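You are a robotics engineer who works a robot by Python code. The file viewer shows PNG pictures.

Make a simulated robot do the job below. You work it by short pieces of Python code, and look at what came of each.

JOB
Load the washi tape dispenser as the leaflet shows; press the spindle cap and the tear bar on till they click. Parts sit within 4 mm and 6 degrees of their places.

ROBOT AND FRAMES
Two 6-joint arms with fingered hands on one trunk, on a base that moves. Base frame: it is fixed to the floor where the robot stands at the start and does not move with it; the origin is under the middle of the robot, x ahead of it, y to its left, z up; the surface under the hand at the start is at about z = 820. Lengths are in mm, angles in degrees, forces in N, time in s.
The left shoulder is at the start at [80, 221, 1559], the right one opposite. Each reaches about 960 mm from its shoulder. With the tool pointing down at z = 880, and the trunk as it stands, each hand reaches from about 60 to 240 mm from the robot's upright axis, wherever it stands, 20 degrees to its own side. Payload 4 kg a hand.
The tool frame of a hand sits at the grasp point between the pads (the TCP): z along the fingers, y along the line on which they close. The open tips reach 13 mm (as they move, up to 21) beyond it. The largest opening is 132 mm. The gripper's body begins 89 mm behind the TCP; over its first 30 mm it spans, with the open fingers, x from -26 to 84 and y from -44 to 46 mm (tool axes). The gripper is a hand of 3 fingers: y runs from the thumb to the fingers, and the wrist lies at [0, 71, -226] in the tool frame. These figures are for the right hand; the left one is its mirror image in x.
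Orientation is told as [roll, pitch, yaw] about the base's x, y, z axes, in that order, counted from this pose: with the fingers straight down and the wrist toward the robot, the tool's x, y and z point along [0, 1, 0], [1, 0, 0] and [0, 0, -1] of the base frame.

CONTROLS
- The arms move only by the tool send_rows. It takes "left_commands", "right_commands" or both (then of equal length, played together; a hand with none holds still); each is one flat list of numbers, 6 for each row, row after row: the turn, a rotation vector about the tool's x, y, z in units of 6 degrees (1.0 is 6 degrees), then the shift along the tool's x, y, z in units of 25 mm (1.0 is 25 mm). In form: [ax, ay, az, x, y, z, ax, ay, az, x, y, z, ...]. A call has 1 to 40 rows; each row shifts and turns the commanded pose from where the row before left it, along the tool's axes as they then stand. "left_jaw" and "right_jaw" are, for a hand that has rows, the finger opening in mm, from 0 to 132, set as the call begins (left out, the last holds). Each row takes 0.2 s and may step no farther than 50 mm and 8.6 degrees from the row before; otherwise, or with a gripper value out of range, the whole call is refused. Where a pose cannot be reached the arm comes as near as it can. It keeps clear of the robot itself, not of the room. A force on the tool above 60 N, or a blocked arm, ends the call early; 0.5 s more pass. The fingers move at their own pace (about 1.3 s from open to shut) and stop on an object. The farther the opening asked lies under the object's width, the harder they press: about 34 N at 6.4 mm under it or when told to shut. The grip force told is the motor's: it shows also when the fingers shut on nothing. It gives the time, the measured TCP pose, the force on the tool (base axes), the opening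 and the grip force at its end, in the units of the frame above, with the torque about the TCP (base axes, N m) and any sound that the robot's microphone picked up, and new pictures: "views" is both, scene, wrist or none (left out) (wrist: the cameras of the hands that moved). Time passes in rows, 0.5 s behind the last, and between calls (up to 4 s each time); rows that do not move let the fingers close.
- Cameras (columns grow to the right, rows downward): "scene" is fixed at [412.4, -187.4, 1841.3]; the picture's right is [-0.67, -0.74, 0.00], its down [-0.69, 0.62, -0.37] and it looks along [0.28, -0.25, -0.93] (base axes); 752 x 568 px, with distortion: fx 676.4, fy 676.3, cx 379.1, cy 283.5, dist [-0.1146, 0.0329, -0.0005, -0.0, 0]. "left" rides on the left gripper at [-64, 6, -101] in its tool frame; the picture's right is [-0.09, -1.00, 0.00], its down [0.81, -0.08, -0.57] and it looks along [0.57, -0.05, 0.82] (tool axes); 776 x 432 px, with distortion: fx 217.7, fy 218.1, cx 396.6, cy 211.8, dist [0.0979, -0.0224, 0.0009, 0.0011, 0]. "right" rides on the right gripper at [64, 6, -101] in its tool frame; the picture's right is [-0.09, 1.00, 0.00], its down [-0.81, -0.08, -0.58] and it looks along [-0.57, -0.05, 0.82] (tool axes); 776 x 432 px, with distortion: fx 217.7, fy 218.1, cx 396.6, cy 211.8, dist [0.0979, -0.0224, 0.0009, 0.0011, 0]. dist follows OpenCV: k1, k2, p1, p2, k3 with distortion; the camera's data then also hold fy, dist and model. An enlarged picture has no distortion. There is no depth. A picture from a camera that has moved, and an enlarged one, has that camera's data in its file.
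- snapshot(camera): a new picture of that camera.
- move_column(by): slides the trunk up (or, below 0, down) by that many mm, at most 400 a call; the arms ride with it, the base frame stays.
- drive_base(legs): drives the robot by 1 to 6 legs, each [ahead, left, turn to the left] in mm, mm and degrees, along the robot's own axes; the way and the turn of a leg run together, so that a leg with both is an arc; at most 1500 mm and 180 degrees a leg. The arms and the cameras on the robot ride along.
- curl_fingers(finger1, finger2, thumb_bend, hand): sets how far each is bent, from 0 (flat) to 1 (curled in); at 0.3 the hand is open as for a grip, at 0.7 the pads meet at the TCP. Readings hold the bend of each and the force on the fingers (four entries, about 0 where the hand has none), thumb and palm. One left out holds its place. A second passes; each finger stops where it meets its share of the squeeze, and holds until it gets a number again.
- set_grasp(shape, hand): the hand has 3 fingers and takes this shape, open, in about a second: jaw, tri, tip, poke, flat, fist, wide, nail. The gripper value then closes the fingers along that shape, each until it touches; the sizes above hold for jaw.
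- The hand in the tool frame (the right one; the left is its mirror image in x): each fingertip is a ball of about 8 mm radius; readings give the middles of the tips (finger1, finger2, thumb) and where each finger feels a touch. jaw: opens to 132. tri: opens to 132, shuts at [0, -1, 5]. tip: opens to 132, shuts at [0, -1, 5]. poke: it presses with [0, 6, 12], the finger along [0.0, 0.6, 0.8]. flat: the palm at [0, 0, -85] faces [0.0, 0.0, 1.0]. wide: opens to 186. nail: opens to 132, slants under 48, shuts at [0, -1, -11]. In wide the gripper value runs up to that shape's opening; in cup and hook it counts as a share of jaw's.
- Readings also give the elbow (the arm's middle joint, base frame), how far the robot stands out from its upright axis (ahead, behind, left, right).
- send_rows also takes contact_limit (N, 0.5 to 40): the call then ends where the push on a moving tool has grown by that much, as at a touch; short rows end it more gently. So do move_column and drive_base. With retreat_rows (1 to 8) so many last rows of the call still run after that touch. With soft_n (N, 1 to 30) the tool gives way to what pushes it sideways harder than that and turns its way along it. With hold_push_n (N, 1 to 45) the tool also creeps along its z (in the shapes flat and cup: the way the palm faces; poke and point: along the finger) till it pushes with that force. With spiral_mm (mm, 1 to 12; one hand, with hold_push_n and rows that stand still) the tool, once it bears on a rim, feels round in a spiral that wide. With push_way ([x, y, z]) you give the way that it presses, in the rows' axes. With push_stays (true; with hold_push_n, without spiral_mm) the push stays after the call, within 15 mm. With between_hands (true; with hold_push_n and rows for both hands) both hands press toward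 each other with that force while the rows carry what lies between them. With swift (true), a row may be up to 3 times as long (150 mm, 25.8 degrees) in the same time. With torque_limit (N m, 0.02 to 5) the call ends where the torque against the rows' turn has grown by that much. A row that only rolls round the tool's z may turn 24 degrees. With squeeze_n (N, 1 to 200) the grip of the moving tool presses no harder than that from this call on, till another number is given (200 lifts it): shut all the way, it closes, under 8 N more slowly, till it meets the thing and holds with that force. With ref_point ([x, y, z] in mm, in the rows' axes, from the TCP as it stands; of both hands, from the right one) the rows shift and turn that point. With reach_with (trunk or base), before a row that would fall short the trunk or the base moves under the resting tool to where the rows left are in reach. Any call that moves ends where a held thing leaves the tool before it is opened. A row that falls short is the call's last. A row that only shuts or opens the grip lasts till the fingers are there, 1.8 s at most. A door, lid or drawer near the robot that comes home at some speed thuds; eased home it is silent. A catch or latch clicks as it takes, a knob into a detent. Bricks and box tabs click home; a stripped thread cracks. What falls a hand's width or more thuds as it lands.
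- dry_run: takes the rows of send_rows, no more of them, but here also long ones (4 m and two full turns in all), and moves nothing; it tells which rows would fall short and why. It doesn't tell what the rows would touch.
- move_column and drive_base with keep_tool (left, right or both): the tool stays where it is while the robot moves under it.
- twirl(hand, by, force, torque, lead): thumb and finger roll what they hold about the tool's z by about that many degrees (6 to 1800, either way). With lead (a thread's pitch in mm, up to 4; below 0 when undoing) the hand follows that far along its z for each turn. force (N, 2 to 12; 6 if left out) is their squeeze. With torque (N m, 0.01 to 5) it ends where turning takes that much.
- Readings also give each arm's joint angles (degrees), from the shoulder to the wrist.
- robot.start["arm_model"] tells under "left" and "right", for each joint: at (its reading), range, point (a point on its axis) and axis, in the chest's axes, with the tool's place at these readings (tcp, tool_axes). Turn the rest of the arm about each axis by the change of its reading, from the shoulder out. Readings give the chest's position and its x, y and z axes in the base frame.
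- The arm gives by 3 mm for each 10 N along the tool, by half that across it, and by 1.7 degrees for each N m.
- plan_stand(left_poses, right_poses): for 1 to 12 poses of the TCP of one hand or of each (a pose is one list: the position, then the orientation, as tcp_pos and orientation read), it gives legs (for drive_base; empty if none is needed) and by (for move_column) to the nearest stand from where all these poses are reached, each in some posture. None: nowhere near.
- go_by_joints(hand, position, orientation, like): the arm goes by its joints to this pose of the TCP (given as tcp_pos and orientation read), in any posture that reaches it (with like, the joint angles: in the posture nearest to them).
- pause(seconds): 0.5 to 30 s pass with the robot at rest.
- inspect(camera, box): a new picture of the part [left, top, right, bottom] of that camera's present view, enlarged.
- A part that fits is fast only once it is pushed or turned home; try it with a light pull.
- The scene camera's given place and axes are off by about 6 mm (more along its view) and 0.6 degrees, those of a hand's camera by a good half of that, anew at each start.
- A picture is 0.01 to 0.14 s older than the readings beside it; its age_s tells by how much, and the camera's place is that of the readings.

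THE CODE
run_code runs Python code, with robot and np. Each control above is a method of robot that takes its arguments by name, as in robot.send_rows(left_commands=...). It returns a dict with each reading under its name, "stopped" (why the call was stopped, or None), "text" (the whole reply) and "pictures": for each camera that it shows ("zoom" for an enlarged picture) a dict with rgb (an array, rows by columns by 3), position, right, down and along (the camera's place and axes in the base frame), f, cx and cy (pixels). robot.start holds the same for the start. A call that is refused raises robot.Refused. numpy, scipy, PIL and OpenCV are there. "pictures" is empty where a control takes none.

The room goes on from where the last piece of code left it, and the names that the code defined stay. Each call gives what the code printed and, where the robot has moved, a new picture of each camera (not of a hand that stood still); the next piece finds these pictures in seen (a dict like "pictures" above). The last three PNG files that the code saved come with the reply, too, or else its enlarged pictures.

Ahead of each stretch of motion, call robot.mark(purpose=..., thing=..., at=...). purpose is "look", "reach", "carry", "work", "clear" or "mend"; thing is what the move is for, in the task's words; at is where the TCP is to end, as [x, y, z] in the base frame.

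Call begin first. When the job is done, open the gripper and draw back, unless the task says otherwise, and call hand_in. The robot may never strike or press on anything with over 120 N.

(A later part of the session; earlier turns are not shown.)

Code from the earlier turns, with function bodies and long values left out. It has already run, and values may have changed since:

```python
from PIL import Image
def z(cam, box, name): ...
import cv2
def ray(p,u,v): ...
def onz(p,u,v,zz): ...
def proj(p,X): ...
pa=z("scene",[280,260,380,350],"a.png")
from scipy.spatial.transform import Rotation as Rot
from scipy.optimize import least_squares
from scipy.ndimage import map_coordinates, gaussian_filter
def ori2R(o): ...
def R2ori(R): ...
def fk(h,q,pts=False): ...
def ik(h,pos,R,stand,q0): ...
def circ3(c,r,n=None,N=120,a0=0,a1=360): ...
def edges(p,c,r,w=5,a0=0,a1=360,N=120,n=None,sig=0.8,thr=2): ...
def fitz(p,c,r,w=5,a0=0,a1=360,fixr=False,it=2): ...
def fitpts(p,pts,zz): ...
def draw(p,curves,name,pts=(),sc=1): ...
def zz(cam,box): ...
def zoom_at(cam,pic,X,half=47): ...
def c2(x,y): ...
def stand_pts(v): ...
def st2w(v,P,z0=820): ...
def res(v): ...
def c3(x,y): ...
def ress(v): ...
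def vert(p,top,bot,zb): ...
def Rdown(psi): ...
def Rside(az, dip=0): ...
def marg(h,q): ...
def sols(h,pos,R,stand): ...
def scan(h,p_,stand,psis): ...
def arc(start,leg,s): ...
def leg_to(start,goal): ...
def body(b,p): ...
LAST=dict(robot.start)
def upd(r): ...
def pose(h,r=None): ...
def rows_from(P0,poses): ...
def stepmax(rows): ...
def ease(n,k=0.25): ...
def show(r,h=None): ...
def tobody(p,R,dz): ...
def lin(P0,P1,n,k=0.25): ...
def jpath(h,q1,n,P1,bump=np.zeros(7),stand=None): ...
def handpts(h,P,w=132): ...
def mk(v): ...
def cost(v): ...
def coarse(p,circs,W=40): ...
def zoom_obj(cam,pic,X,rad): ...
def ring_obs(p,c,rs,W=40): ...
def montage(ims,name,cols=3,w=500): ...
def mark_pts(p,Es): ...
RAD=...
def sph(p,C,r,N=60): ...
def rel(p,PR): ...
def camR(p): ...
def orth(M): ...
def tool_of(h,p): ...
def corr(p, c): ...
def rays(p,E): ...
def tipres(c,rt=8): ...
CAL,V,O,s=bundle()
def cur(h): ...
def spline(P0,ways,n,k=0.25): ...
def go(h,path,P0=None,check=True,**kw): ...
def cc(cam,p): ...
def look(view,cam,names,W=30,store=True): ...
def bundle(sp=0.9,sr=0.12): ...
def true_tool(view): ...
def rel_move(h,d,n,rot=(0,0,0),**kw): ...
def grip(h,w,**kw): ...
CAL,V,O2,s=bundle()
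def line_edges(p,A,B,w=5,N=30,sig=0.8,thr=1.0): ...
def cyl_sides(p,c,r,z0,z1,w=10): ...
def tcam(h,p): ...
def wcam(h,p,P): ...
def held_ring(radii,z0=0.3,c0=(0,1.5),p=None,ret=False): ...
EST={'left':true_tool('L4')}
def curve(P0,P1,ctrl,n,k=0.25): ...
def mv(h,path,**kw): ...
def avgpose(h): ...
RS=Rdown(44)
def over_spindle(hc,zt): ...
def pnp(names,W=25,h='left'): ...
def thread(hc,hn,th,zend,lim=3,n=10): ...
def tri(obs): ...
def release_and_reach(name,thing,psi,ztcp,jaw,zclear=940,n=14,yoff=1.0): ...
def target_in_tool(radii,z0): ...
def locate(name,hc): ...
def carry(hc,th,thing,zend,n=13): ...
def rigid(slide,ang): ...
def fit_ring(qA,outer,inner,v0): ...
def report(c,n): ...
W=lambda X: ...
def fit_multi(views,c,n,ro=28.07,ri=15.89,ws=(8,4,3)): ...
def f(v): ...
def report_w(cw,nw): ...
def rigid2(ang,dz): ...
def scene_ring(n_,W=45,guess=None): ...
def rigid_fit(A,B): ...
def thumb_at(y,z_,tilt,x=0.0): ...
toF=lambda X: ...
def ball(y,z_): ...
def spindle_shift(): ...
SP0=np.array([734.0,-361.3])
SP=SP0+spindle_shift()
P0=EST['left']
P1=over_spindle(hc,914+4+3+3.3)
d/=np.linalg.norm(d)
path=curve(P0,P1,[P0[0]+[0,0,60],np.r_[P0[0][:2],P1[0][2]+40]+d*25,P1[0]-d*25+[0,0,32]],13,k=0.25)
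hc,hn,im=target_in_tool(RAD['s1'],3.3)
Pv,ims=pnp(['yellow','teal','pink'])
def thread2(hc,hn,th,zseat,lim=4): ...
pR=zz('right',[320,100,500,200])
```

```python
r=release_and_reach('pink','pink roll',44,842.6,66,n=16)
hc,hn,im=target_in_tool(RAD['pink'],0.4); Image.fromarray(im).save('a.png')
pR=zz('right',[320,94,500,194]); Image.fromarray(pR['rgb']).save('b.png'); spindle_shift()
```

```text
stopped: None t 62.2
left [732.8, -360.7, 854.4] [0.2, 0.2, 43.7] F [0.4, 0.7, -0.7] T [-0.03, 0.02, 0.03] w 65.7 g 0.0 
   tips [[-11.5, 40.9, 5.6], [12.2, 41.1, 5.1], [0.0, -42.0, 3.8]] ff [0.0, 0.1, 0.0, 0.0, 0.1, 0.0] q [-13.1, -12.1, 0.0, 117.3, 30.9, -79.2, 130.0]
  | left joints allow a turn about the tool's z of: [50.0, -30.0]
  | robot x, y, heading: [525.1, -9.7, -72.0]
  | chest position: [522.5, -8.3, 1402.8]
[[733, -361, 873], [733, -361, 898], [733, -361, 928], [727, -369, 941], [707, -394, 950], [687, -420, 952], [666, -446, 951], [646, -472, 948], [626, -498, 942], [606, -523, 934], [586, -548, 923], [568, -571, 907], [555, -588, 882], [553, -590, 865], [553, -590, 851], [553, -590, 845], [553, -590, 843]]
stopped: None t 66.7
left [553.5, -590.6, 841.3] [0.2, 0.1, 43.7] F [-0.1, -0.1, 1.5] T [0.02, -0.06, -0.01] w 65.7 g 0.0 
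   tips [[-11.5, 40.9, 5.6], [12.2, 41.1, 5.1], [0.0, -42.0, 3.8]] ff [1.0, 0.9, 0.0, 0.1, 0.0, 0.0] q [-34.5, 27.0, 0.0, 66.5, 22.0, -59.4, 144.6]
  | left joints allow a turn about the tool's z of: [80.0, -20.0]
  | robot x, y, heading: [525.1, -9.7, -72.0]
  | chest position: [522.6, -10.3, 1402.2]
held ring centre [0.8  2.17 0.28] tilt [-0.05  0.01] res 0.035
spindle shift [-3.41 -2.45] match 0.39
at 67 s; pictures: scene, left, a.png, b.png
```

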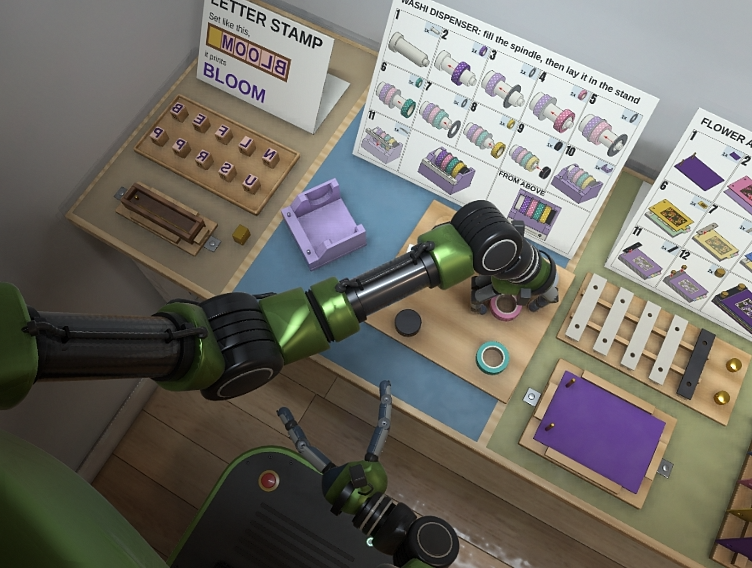

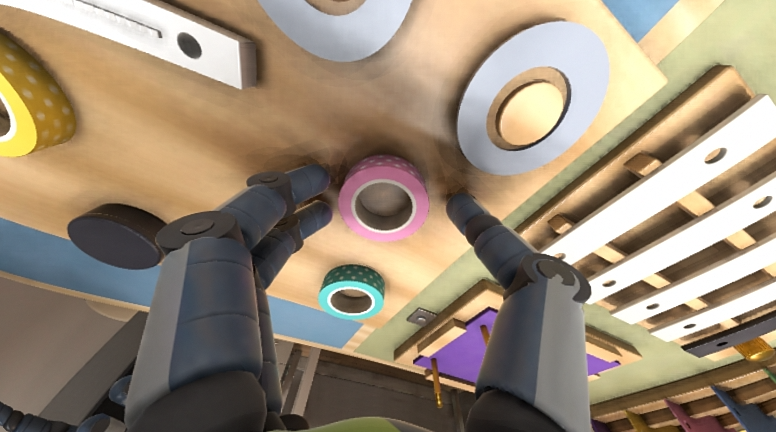

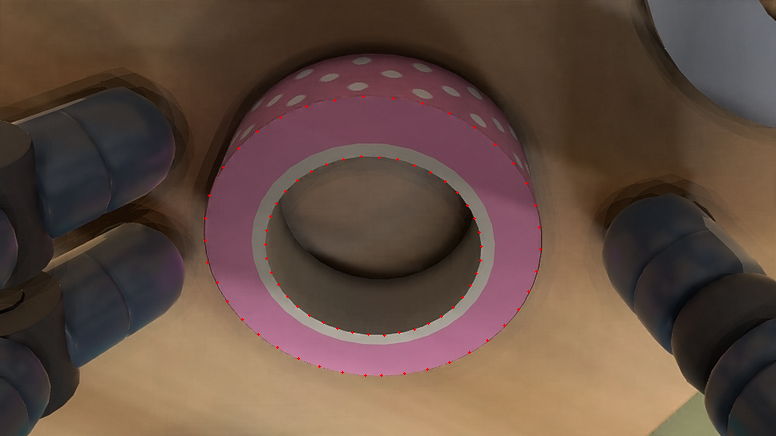

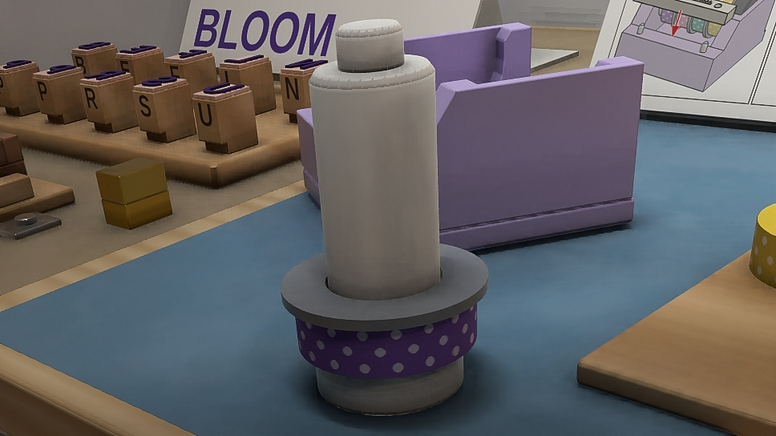

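```python
locate('pink',hc)
P0=EST['left']; r=mv('left',[(P0[0]+P0[1]@np.array([0.8,1.0,-0.9]),P0[1]),(P0[0]+P0[1]@np.array([0.8,1.0,-0.9]),P0[1])],jaw=43,squeeze_n=6,hold=2)
hc,hn,im=target_in_tool(RAD['pink'],1.2)
ok=abs(hn[0])<0.05 and abs(hn[1])<0.05 and LAST['left_finger forces'][4]>1
if ok:
    r=carry(hc,15,'pink roll',868,n=14)
    hc,hn,im=target_in_tool(RAD['pink'],1.2)
    pR=zz('right',[330,55,490,144]); Image.fromarray(pR['rgb']).save('b.png')
    Pv,ims=pnp(['yellow','teal']); print('ring centre',Pv[0]+Pv[1]@(hc+7.5*hn),'spindle',SP)
    ps=zz('left',[325,112,455,212]); q=wcam('left',ps,Pv)
    draw(q,[circ3(np.r_[SP,914],6.7,None,30),circ3(np.r_[SP,902.5],15.15,None,40)],'a.png',sc=2)
```

```text
est shift [-0.28 -1.39 -0.12]
stopped: stopped in row 4 (left hand): the held thing left the tool; the commanded pose is now the measured one t 67.9
left [552.6, -588.3, 841.7] [0.2, 0.1, 43.7] F [0.0, -0.5, -0.5] T [0.02, 0.0, 0.01] w 47.1 g 5.6 
   tips [[-11.5, 31.3, 4.9], [12.0, 31.2, 5.4], [0.7, -30.1, 2.8]] ff [1.4, 1.2, 0.0, 0.0, 2.6, 0.0] q [-34.5, 26.6, 0.0, 67.1, 22.0, -59.6, 144.7]
  | left joints allow a turn about the tool's z of: [80.0, -20.0]
  | robot x, y, heading: [525.1, -9.7, -72.0]
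  | chest position: [522.8, -10.4, 1402.2]
  | stopped in row 4 (left hand): the held thing left the tool; the commanded pose is now the measured one
held ring centre [0.01 1.3  0.04] tilt [-0.15 -0.18] res 0.03
[[553, -588, 849], [553, -588, 862], [553, -588, 874], [557, -582, 899], [571, -565, 923], [590, -542, 938], [609, -517, 947], [630, -492, 952], [650, -466, 955], [671, -440, 955], [691, -414, 953], [712, -389, 948], [727, -370, 940], [733, -362, 933]]
stopped: None t 71.9
left [734.1, -363.4, 932.3] [0.2, 0.0, 43.9] F [-1.0, 0.4, 0.3] T [0.02, 0.02, -0.01] w 44.6 g 6.3 
   tips [[-11.5, 31.3, 4.9], [12.9, 30.8, 4.7], [0.7, -30.1, 2.8]] ff [2.8, 2.1, 0.0, 0.1, 4.9, 0.1] q [-12.9, -8.4, 0.0, 127.4, 30.2, -91.3, 136.9]
  | left joints allow a turn about the tool's z of: [40.0, -30.0]
  | robot x, y, heading: [525.1, -9.7, -72.0]
  | chest position: [524.6, -8.3, 1403.4]
held ring centre [-0.04  1.19  0.24] tilt [ 0.26 -0.95] res 0.029
pnp shift [ 0.8  -0.09  0.47  0.08 -0.08 -0.  ] cost 10.9
ring centre [ 734.64 -361.57  925.77] spindle [ 733.99 -361.32]
at 72 s; pictures: scene, left, b.png, a.png
```

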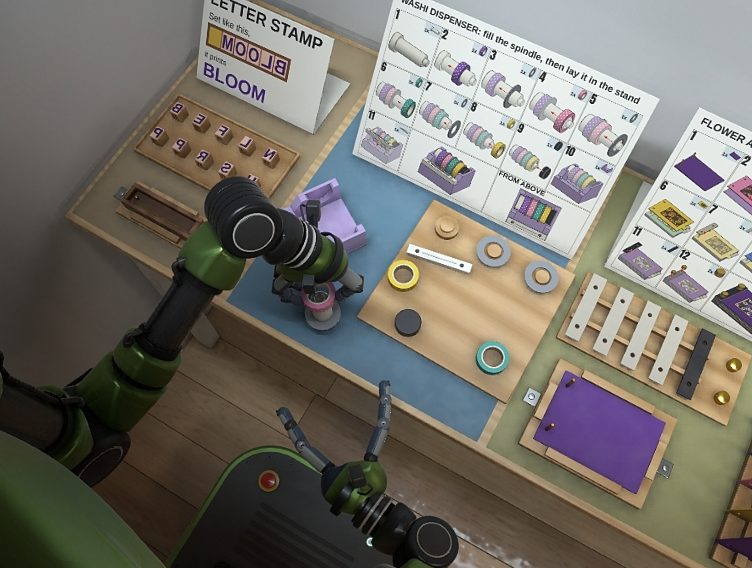

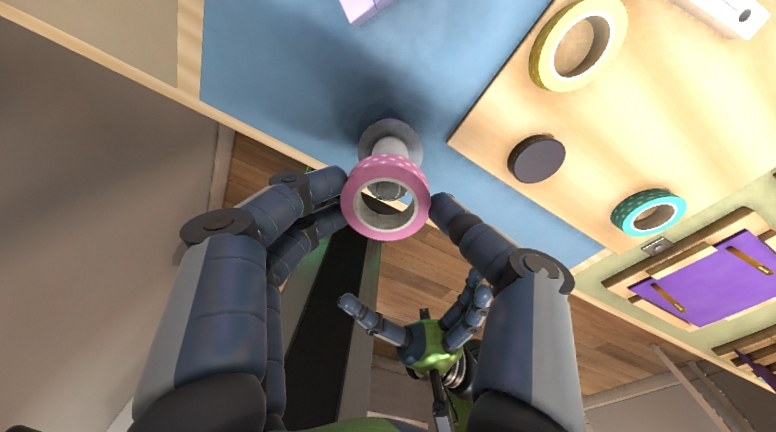

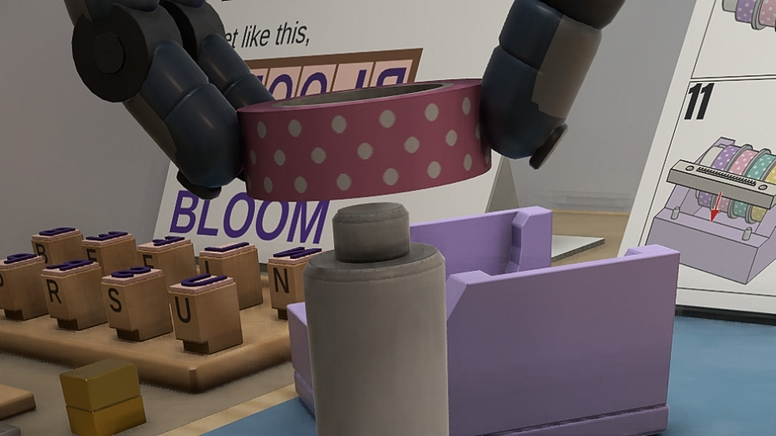

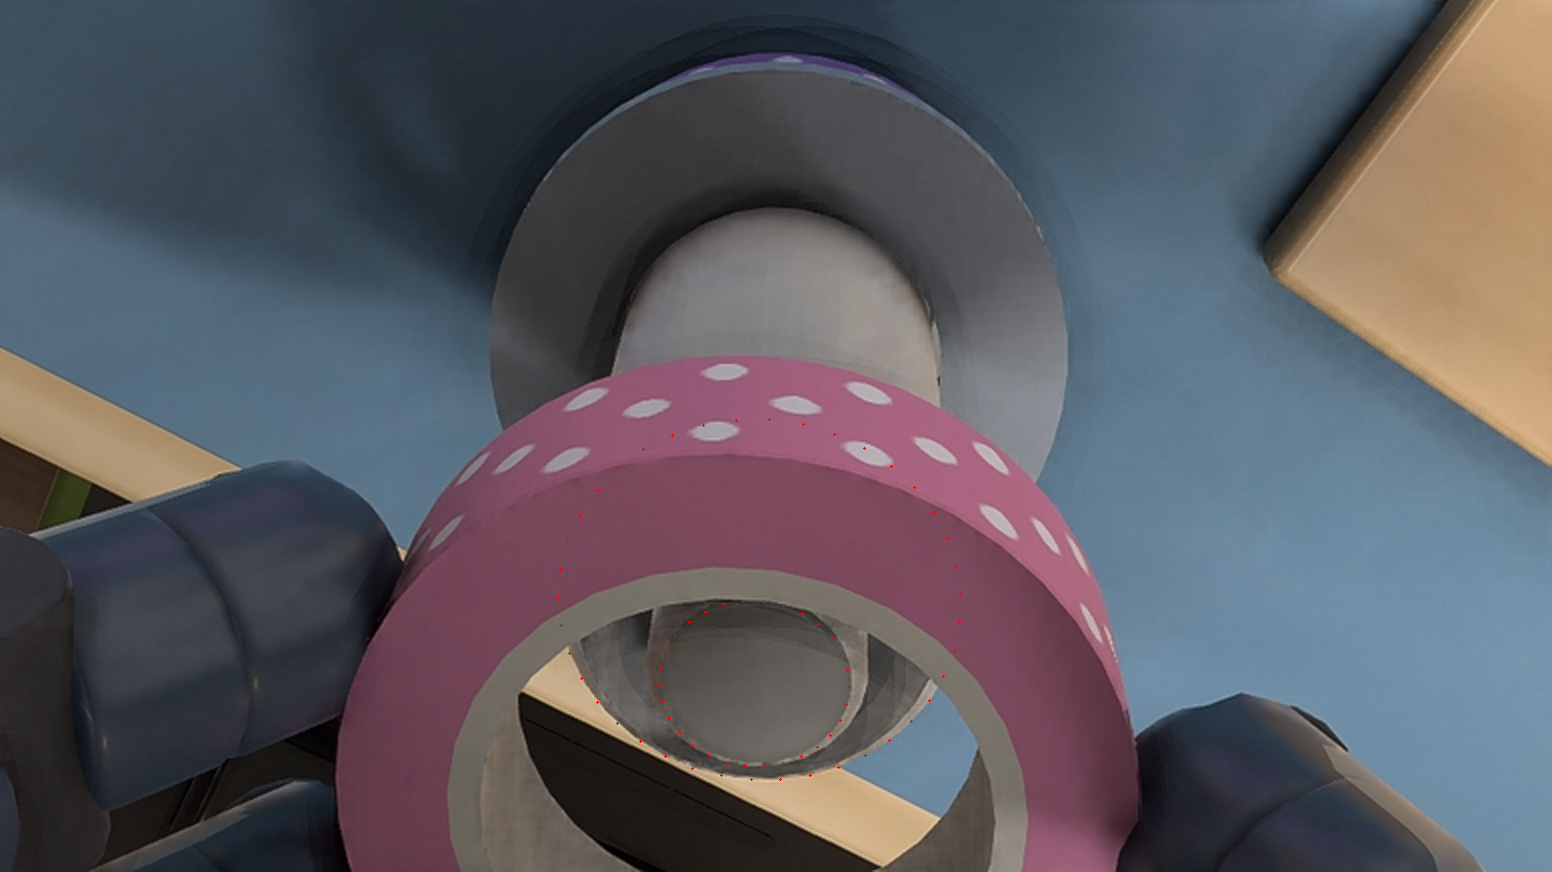

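```python
EST['left']=Pv
r=thread2(hc,hn,15,851.6,lim=3)
pR=zz('right',[320,100,500,200]); Image.fromarray(pR['rgb']).save('b.png')
```

```text
stopped: None t 75.2
left [732.8, -363.0, 866.6] [0.1, 0.0, 43.8] F [-0.3, 0.8, 0.1] T [0.02, 0.0, 0.0] w 44.6 g 6.2 
   tips [[-11.5, 31.3, 4.9], [12.9, 30.8, 4.7], [0.7, -30.1, 2.8]] ff [2.8, 2.3, 0.0, 0.1, 4.9, 0.0] q [-13.3, -11.5, 0.0, 118.7, 30.4, -81.0, 131.2]
  | left joints allow a turn about the tool's z of: [50.0, -30.0]
  | robot x, y, heading: [525.1, -9.7, -72.0]
  | chest position: [524.6, -8.2, 1403.4]
at 75 s; pictures: scene, left, b.png
```

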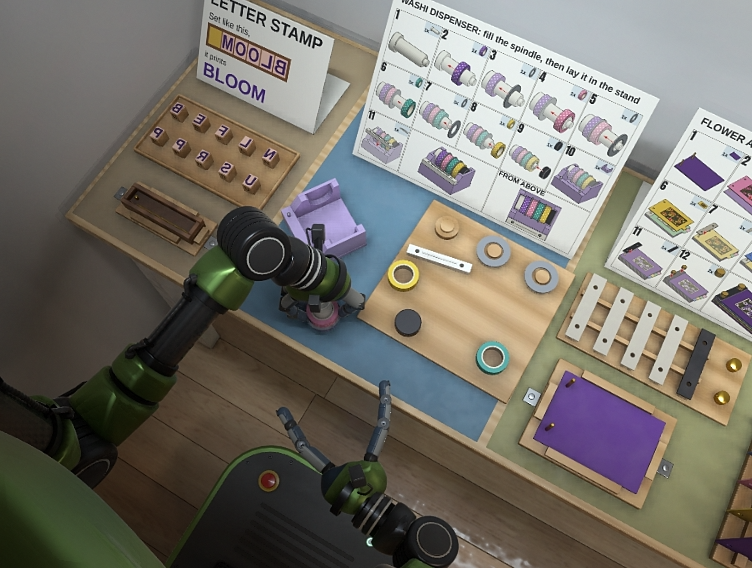

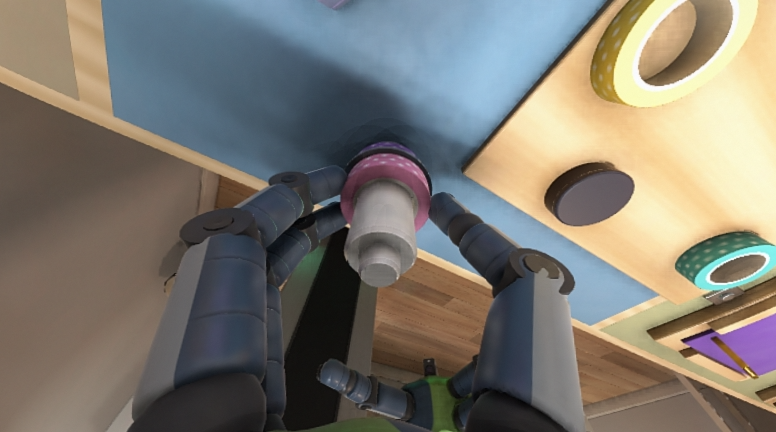

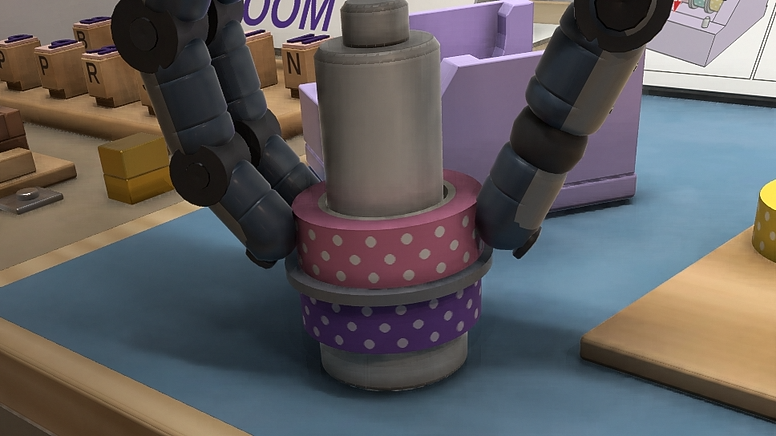

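```python
def release_and_reach(name,thing,psi,ztcp,jaw,zclear=940,n=14,yoff=1.0,tilt=0,xoff=-0.3):
    R=Rdown(psi)@Rot.from_euler('x',tilt,degrees=True).as_matrix(); T=O[name]-R@np.array([xoff,yoff,0]); T[2]=ztcp
    P0=EST['left']; up=P0[0].copy(); up[2]=max(zclear-12,P0[0][2]+8)
    robot.mark(purpose='clear',thing='spindle',at=[float(x) for x in up])
    grip('left',jaw)
    robot.mark(purpose='reach',thing=thing,at=[float(x) for x in T])
    nu=max(1,int(np.ceil((up[2]-P0[0][2])/28))); rise=[(P0[0]+(up-P0[0])*s,P0[1]) for s in (np.arange(1,nu+1)/nu)**1.3]
    H=T+[0,0,22]
    path=curve((up,P0[1]),(H,R),[up+[0,0,45],np.r_[H[:2],zclear+15]+0.25*np.r_[(up-H)[:2],0],H+[0,0,50]],n-5,k=0.12)
    path=rise+path+[(T+[0,0,8],R),(T+[0,0,2],R),(T,R)]
    return mv('left',path)
r=release_and_reach('s2','second spacer',41,843.9,66,n=16,tilt=-0.4)
hc,hn,im=target_in_tool(RAD['s2'],3.4); Image.fromarray(im).save('a.png')
pR=zz('right',[320,94,500,194]); Image.fromarray(pR['rgb']).save('b.png')
```

```text
stopped: None t 76.3
left [732.8, -363.1, 866.3] [0.1, -0.2, 43.9] F [0.6, 0.1, -0.9] T [-0.03, 0.04, 0.02] w 64.6 g 0.0 
   tips [[-11.7, 40.5, 4.9], [11.6, 41.1, 4.7], [0.2, -40.6, 4.2]] ff [0.0, 0.0, 0.0, 0.0, 0.0, 0.0] q [-13.3, -11.5, 0.0, 118.7, 30.4, -80.9, 131.2]
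  | left joints allow a turn about the tool's z of: [50.0, -30.0]
  | robot x, y, heading: [525.1, -9.7, -72.0]
  | chest position: [524.5, -8.2, 1403.4]
stopped: None t 80.7
left [632.1, -641.7, 843.1] [0.0, -0.3, 41.0] F [-0.7, -0.2, 0.1] T [-0.03, 0.02, 0.0] w 65.3 g 0.0 
   tips [[-11.7, 40.5, 4.9], [11.6, 41.1, 4.7], [-0.5, -42.1, 3.8]] ff [0.0, 0.0, 0.0, 0.1, 0.1, 0.0] q [-25.5, 34.6, 0.0, 54.2, 29.2, -60.5, 130.1]
  | left joints allow a turn about the tool's z of: [50.0, -30.0]
  | robot x, y, heading: [525.1, -9.7, -72.0]
  | chest position: [522.5, -10.0, 1401.6]
held ring centre [1.86 2.15 3.48] tilt [ 0.08 -0.37] res 0.02
at 81 s; pictures: scene, left, a.png, b.png
```

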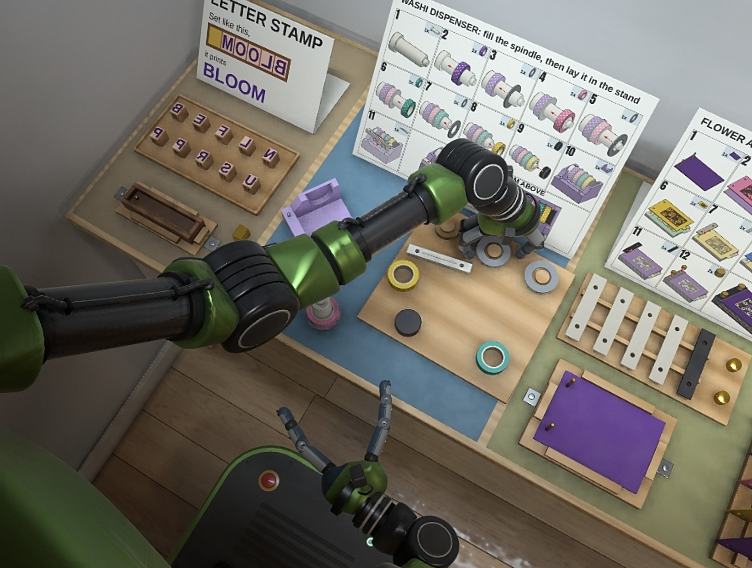

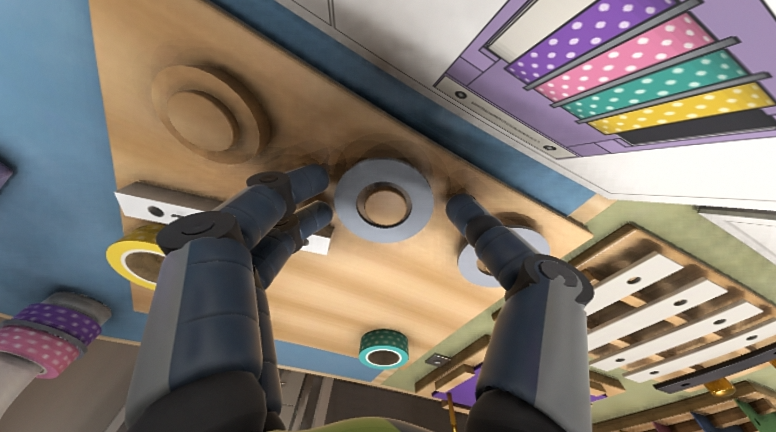

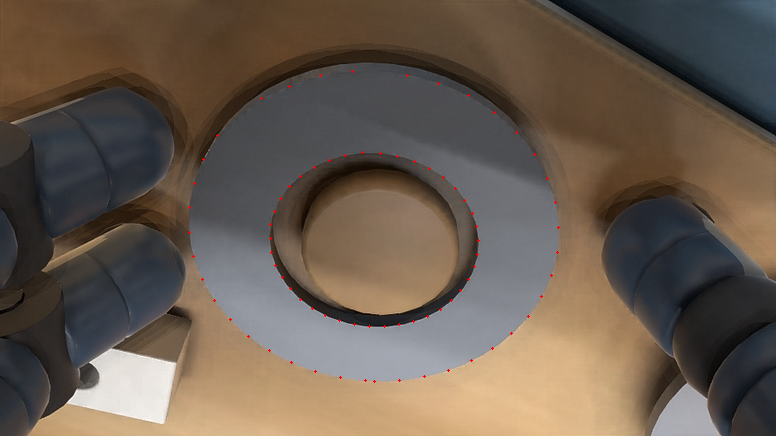

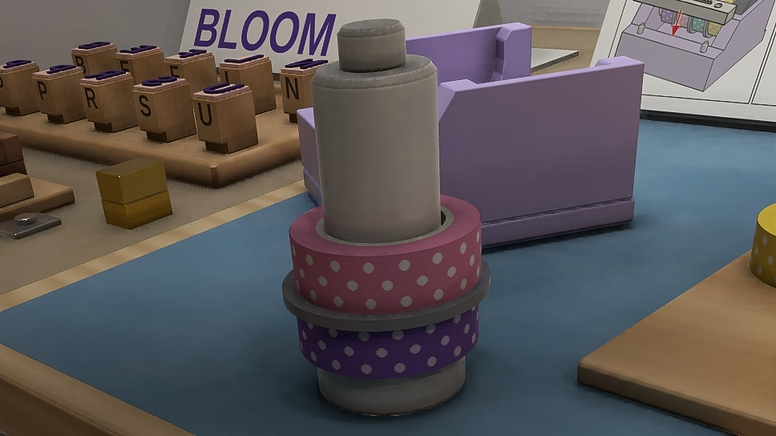

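```python
def grip_spacer(name,hc):
    locate(name,hc); P0=EST['left']; d=hc-np.array([-0.4,1.1,3.2]); 
    if np.abs(d).max()>0.6: mv('left',[(P0[0]+P0[1]@d,P0[1])])
    r=upd(robot.send_rows(left_commands=[0.]*6,left_jaw=51,squeeze_n=3)); show(r,'left')
    hc,hn,im=target_in_tool(RAD[name],3.0); Image.fromarray(im).save('a.png')
    ok=abs(hn[0])<0.04 and abs(hn[1])<0.04 and LAST['left_finger forces'][4]>0.7 and 49.5<LAST['left_width']<53 and abs(hc[2]-3.2)<1
    return ok,hc,hn
def check_over(name,z0,th,refs):
    hc,hn,im=target_in_tool(RAD[name],z0)
    pR=zz('right',[330,55,490,144]); Image.fromarray(pR['rgb']).save('b.png')
    Pv,ims=pnp(refs); print('ring centre',Pv[0]+Pv[1]@(hc+th/2*hn),'spindle',SP)
    ps=zz('left',[325,132,455,232]); q=wcam('left',ps,Pv)
    draw(q,[circ3(np.r_[SP,914],6.7,None,30),circ3(np.r_[SP,902.5],15.15,None,40)],'a.png',sc=2); EST['left']=Pv
    return hc,hn
ok,hc,hn=grip_spacer('s2',hc)
if ok:
    r=carry(hc,3,'second spacer',873,n=15)
    hc,hn=check_over('s2',3.3,3,['yellow','teal'])
```

```text
est shift [ 0.53 -2.4  -0.2 ]
stopped: None t 81.4
left [630.4, -640.5, 844.0] [0.0, -0.3, 41.0] F [-1.2, -0.2, -0.1] T [-0.01, -0.02, 0.02] w 65.3 g 0.0 
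   tips [[-11.7, 40.5, 4.9], [11.6, 41.1, 4.7], [-0.5, -42.1, 3.8]] ff [0.0, 0.0, 0.0, 0.0, 0.1, 0.0] q [-25.6, 34.0, 0.0, 55.4, 29.0, -60.9, 130.5]
  | left joints allow a turn about the tool's z of: [50.0, -30.0]
  | robot x, y, heading: [525.1, -9.7, -72.0]
  | chest position: [522.5, -9.9, 1401.6]
stopped: None t 82.6
left [630.5, -640.5, 844.0] [0.0, -0.3, 41.0] F [-0.2, 0.2, 0.8] T [0.0, -0.02, -0.02] w 51.0 g 1.3 
   tips [[-12.2, 33.9, 5.5], [11.5, 33.4, 6.4], [0.1, -33.6, 3.4]] ff [1.7, 1.0, 0.0, 0.0, 2.6, 0.1] q [-25.6, 34.0, 0.0, 55.3, 29.0, -60.9, 130.5]
  | left joints allow a turn about the tool's z of: [50.0, -30.0]
  | robot x, y, heading: [525.1, -9.7, -72.0]
  | chest position: [522.5, -10.0, 1401.6]
held ring centre [-1.01  0.6   3.6 ] tilt [-0.47 -0.58] res 0.027
[[631, -641, 850], [631, -641, 863], [632, -641, 874], [634, -636, 896], [640, -616, 918], [650, -590, 932], [660, -562, 940], [670, -534, 945], [681, -505, 947], [691, -476, 948], [702, -446, 947], [712, -418, 944], [723, -389, 938], [730, -369, 931], [733, -361, 925]]
stopped: None t 86.3
left [731.7, -360.5, 925.7] [-0.2, 0.0, 44.0] F [-0.1, -0.4, 0.8] T [0.01, 0.03, 0.0] w 50.8 g 0.8 
   tips [[-12.2, 33.9, 5.5], [11.5, 33.4, 6.4], [-0.3, -35.1, 4.0]] ff [0.8, 0.5, 0.0, 0.0, 1.3, 0.1] q [-13.4, -9.6, 0.0, 127.3, 29.9, -89.6, 136.3]
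  | left joints allow a turn about the tool's z of: [40.0, -30.0]
  | robot x, y, heading: [525.1, -9.7, -72.0]
  | chest position: [523.2, -8.7, 1402.5]
held ring centre [-1.17  0.31  3.95] tilt [-0.58 -0.21] res 0.034
pnp shift [-1.64  2.13  1.6  -0.24 -0.15 -0.03] cost 15.9
ring centre [ 732.27 -359.55  920.75] spindle [ 733.99 -361.32]
at 86 s; pictures: scene, left, b.png, a.png
```

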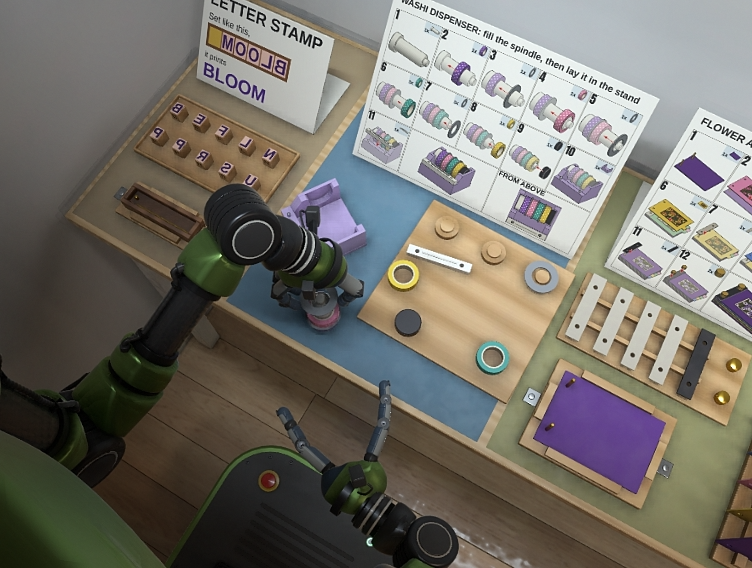

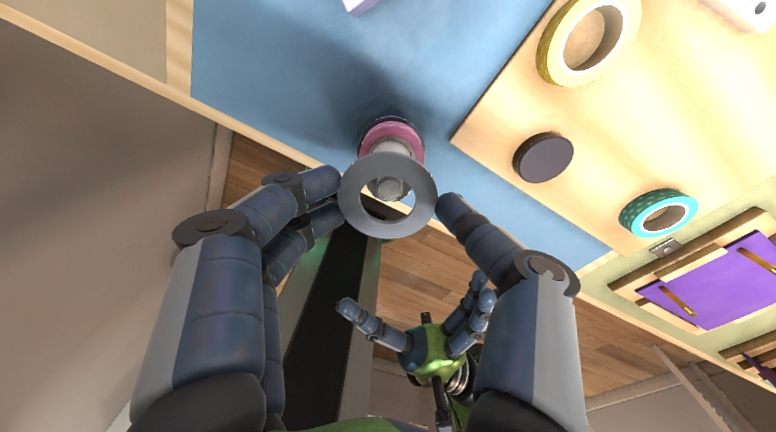

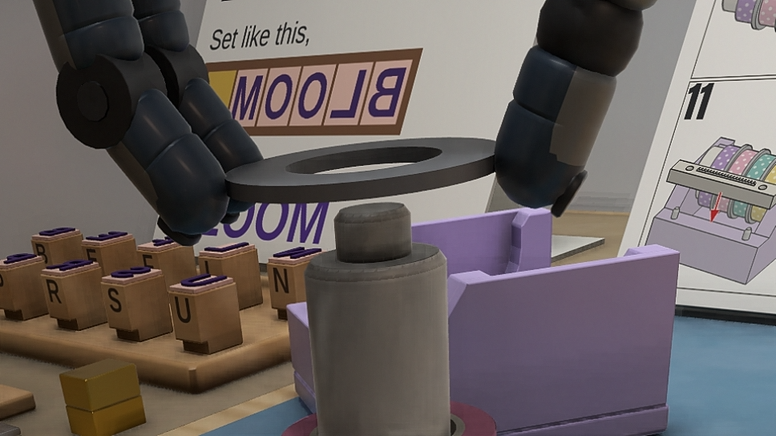

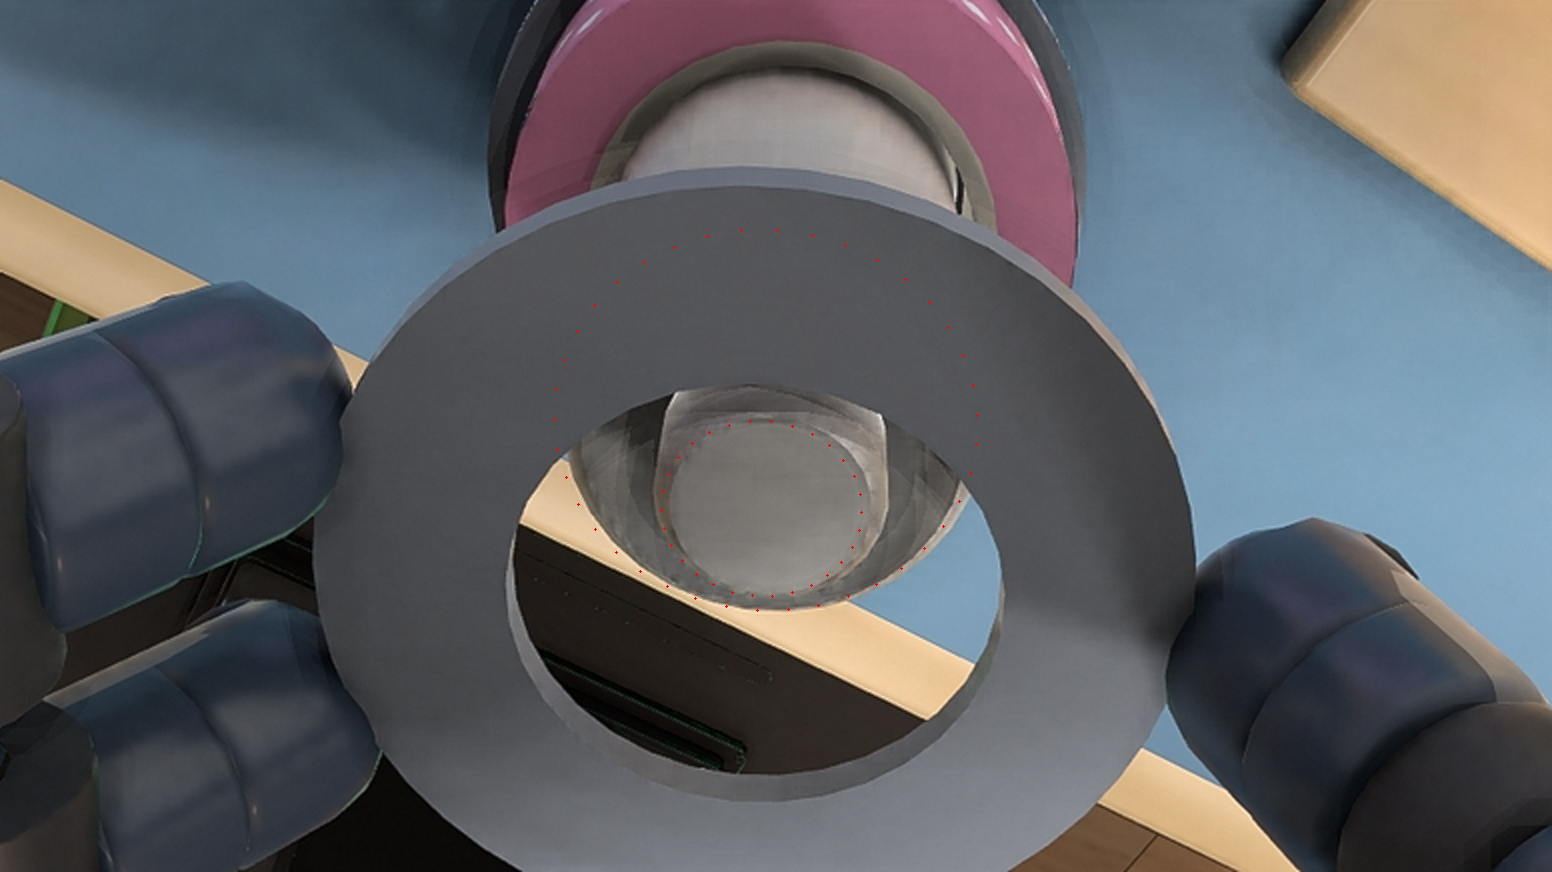

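```python
def refit_spindle():
    global SP
    ps=zz('left',[325,152,455,224]); q=wcam('left',ps,EST['left']); c=SP.copy()
    for w in (6,3):
        E1=edges(q,np.r_[c,902.5],15.15,w,a0=85,a1=185,N=50); E2=edges(q,np.r_[c,912.3],7.85,w,a0=35,a1=75,N=20); E3=edges(q,np.r_[c,912.3],7.85,w,a0=195,a1=235,N=20); E2=np.vstack([E2,E3])
        X1=np.array([onz(q,u,v,902.5) for u,v in E1])[:,:2]; X2=np.array([onz(q,u,v,912.3) for u,v in E2])[:,:2]
        s=least_squares(lambda v:np.r_[np.linalg.norm(X1-v,axis=1)-15.15,np.linalg.norm(X2-v,axis=1)-7.85],c,loss='cauchy',f_scale=0.1); c=s.x
    print('spindle refit',c,c-SP,np.median(np.abs(s.fun))); Image.fromarray(mark_pts(q,[E1,E2])).save('c.png')
    if np.linalg.norm(c-SP)<1.0: SP=c
refit_spindle()
r=thread2(hc,hn,3,866.9)
pR=zz('right',[320,100,500,200]); Image.fromarray(pR['rgb']).save('b.png')
```

```text
spindle refit [ 733.54 -361.7 ] [-0.45 -0.37] 0.038403528196918835
stopped: None t 89.8
left [733.7, -361.6, 872.3] [0.3, 0.1, 44.0] F [-0.5, 0.6, 2.1] T [0.0, 0.0, -0.01] w 50.8 g 0.8 
   tips [[-12.2, 33.9, 5.5], [11.5, 33.4, 6.4], [-0.3, -35.1, 4.0]] ff [0.9, 0.6, 0.0, 0.0, 1.2, 0.0] q [-13.1, -11.5, 0.0, 119.7, 30.6, -81.7, 131.8]
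  | left joints allow a turn about the tool's z of: [50.0, -30.0]
  | robot x, y, heading: [525.1, -9.7, -72.0]
  | chest position: [523.2, -8.4, 1402.5]
at 90 s; pictures: scene, left, c.png, b.png
```

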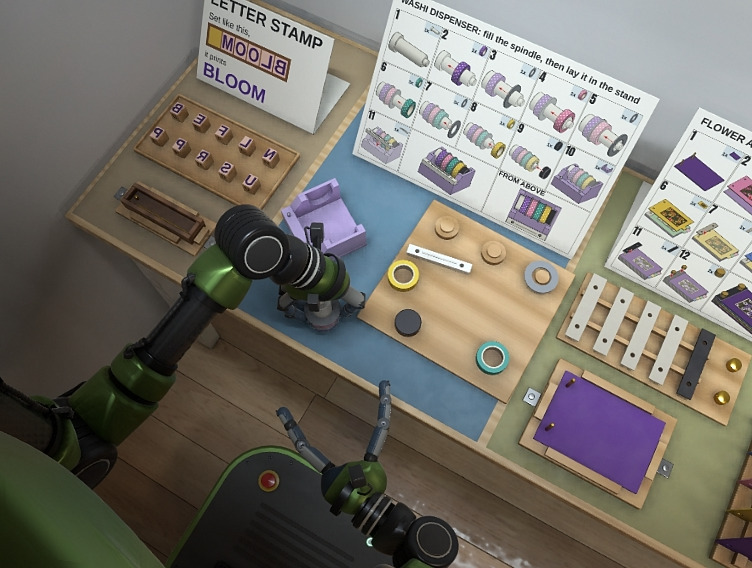

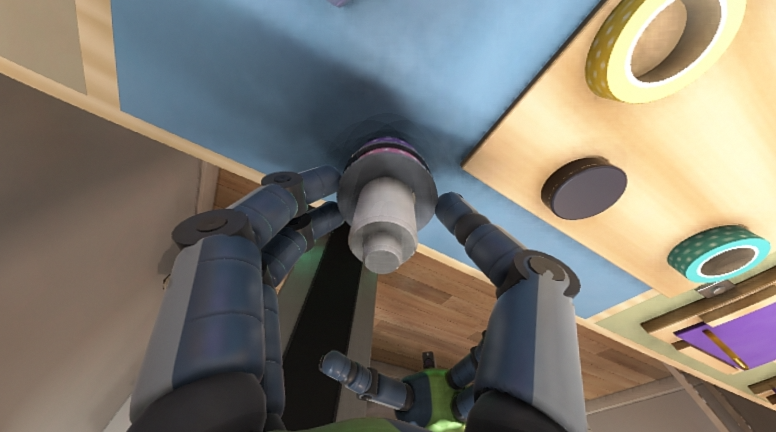

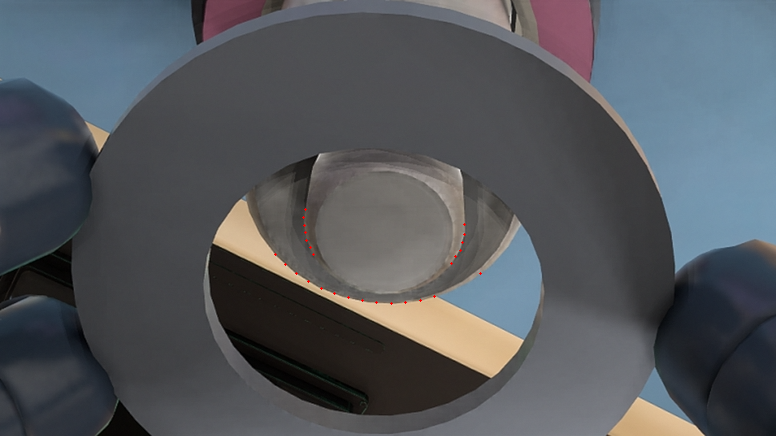

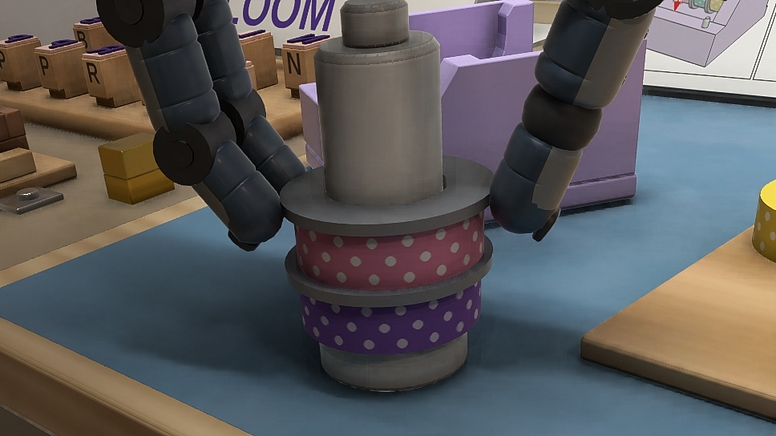

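```python
def grip_roll(name,hc):
    locate(name,hc); P0=EST['left']; d=hc-np.array([-0.2,1.1,1.2])
    if np.abs(d[:2]).max()>1.8 or abs(d[2])>0.8: mv('left',[(P0[0]+P0[1]@d,P0[1])])
    r=upd(robot.send_rows(left_commands=[0.]*6,left_jaw=43,squeeze_n=6)); show(r,'left')
    hc,hn,im=target_in_tool(RAD[name],1.2); Image.fromarray(im).save('a.png')
    ok=abs(hn[0])<0.05 and abs(hn[1])<0.05 and LAST['left_finger forces'][4]>1.5 and 42.5<LAST['left_width']<48
    return ok,hc,hn
r=release_and_reach('teal','teal roll',38,843.8,66,n=15,xoff=-1.0,yoff=0.3)
hc,hn,im=target_in_tool(RAD['teal'],1.4)
if np.abs(hc[:2]-[0,1]).max()<4:
    ok,hc,hn=grip_roll('teal',hc)
    if ok:
        r=carry(hc,15,'teal roll',886,n=14)
        hc,hn=check_over('teal',1.2,15,['yellow','s3']); refit_spindle()
```

```text
stopped: None t 91.0
left [733.5, -361.8, 871.8] [0.3, 0.2, 44.0] F [0.5, 1.5, -0.2] T [0.01, -0.01, 0.02] w 66.0 g 0.1 
   tips [[-12.7, 40.1, 4.8], [12.3, 41.3, 6.1], [-0.6, -41.7, 2.6]] ff [0.0, 0.1, 0.0, 0.0, 0.0, 0.0] q [-13.1, -11.5, 0.0, 119.6, 30.6, -81.6, 131.8]
  | left joints allow a turn about the tool's z of: [50.0, -30.0]
  | robot x, y, heading: [525.1, -9.7, -72.0]
  | chest position: [523.2, -8.5, 1402.5]
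stopped: None t 94.9
left [506.2, -512.0, 842.8] [0.2, 0.1, 38.1] F [-1.6, 0.9, 0.6] T [0.04, -0.03, 0.02] w 66.1 g 0.0 
   tips [[-12.7, 40.1, 4.8], [11.2, 40.6, 5.0], [-0.6, -41.7, 2.6]] ff [0.6, 0.0, 0.0, 0.0, 0.0, 0.0] q [-41.5, 17.5, 0.0, 80.9, 20.5, -63.5, 148.0]
  | left joints allow a turn about the tool's z of: [110.0, -20.0]
  | robot x, y, heading: [525.1, -9.7, -72.0]
  | chest position: [521.6, -9.9, 1402.2]
held ring centre [0.64 1.64 0.23] tilt [-0.42  0.03] res 0.032
est shift [-0.04 -2.11 -1.37]
stopped: None t 95.4
left [506.6, -510.5, 843.2] [0.2, 0.1, 38.1] F [0.4, -0.1, 1.0] T [-0.01, -0.01, -0.01] w 65.9 g 0.2 
   tips [[-12.3, 40.7, 5.7], [11.2, 40.6, 5.0], [-0.6, -41.7, 2.6]] ff [0.1, 0.1, 0.1, 0.0, 0.0, 0.0] q [-41.5, 17.3, 0.0, 81.2, 20.5, -63.6, 148.0]
  | left joints allow a turn about the tool's z of: [110.0, -20.0]
  | robot x, y, heading: [525.1, -9.7, -72.0]
  | chest position: [521.7, -9.9, 1402.2]
stopped: None t 97.0
left [506.5, -510.5, 843.3] [0.2, 0.1, 38.1] F [0.3, -0.5, 0.0] T [-0.01, -0.03, 0.04] w 45.0 g 6.0 
   tips [[-11.5, 30.6, 4.6], [11.7, 31.0, 5.4], [0.2, -29.3, 2.9]] ff [2.8, 2.3, 0.0, 0.0, 5.0, 0.0] q [-41.5, 17.3, 0.0, 81.2, 20.5, -63.6, 148.0]
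  | left joints allow a turn about the tool's z of: [110.0, -20.0]
  | robot x, y, heading: [525.1, -9.7, -72.0]
  | chest position: [521.6, -9.9, 1402.2]
held ring centre [0.   1.29 0.02] tilt [-0.25 -1.04] res 0.033
[[505, -512, 850], [505, -512, 863], [506, -511, 875], [511, -508, 898], [527, -497, 922], [550, -482, 938], [575, -466, 947], [601, -449, 952], [627, -432, 955], [654, -414, 955], [680, -397, 953], [706, -380, 947], [725, -368, 940], [733, -363, 933]]
stopped: None t 101.0
left [733.3, -361.5, 932.8] [0.4, -0.3, 43.8] F [-0.4, -0.6, 0.1] T [-0.02, 0.0, -0.01] w 44.6 g 6.0 
   tips [[-11.4, 30.1, 5.0], [11.3, 29.9, 4.4], [0.6, -30.1, 4.8]] ff [2.7, 2.3, 0.0, 0.0, 5.0, 0.1] q [-13.2, -8.3, 0.0, 127.4, 30.1, -91.5, 137.3]
  | left joints allow a turn about the tool's z of: [40.0, -30.0]
  | robot x, y, heading: [525.1, -9.7, -72.0]
  | chest position: [522.9, -9.3, 1402.5]
held ring centre [-0.08  0.92  0.28] tilt [-0.08 -0.47] res 0.008
Traceback (most recent call last):
  File "code62", line 12, in check_over
    Pv,ims=pnp(refs); print('ring centre',Pv[0]+Pv[1]@(hc+th/2*hn),'spindle',SP)
           ~~~^^^^^^
  File "code31", line 6, in pnp
    p=zoom_obj(h,wcam(h,pic,P0),O[n_],RAD[n_][0]+8); o=ring_obs(wcam(h,p,P0),O[n_],RAD[n_],W); D+=[(p,n_,RAD[n_][k],a[4]) for k,a in enumerate(o)]; ims.append(mark_pts(p,[a[4] for a in o]))
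                                                       ~~~~~~~~^^^^^^^^^^^^^^^^^^^^^^^^^^^^^^
  File "code20", line 19, in ring_obs
    a=fitz(p,c,r,w=4); out.append(a)
  File "code5", line 58, in fitz
    X=np.array([onz(p,u,v,c[2]) for u,v in E])[:,:2]
      ~~~~~~~~~~~~~~~~~~~~~~~~~~~~~~~~~~~~~~~~^^^^^^
IndexError: too many indices for array: array is 1-dimensional, but 2 were indexed
at 101 s; pictures: scene, left, a.png, b.png
```

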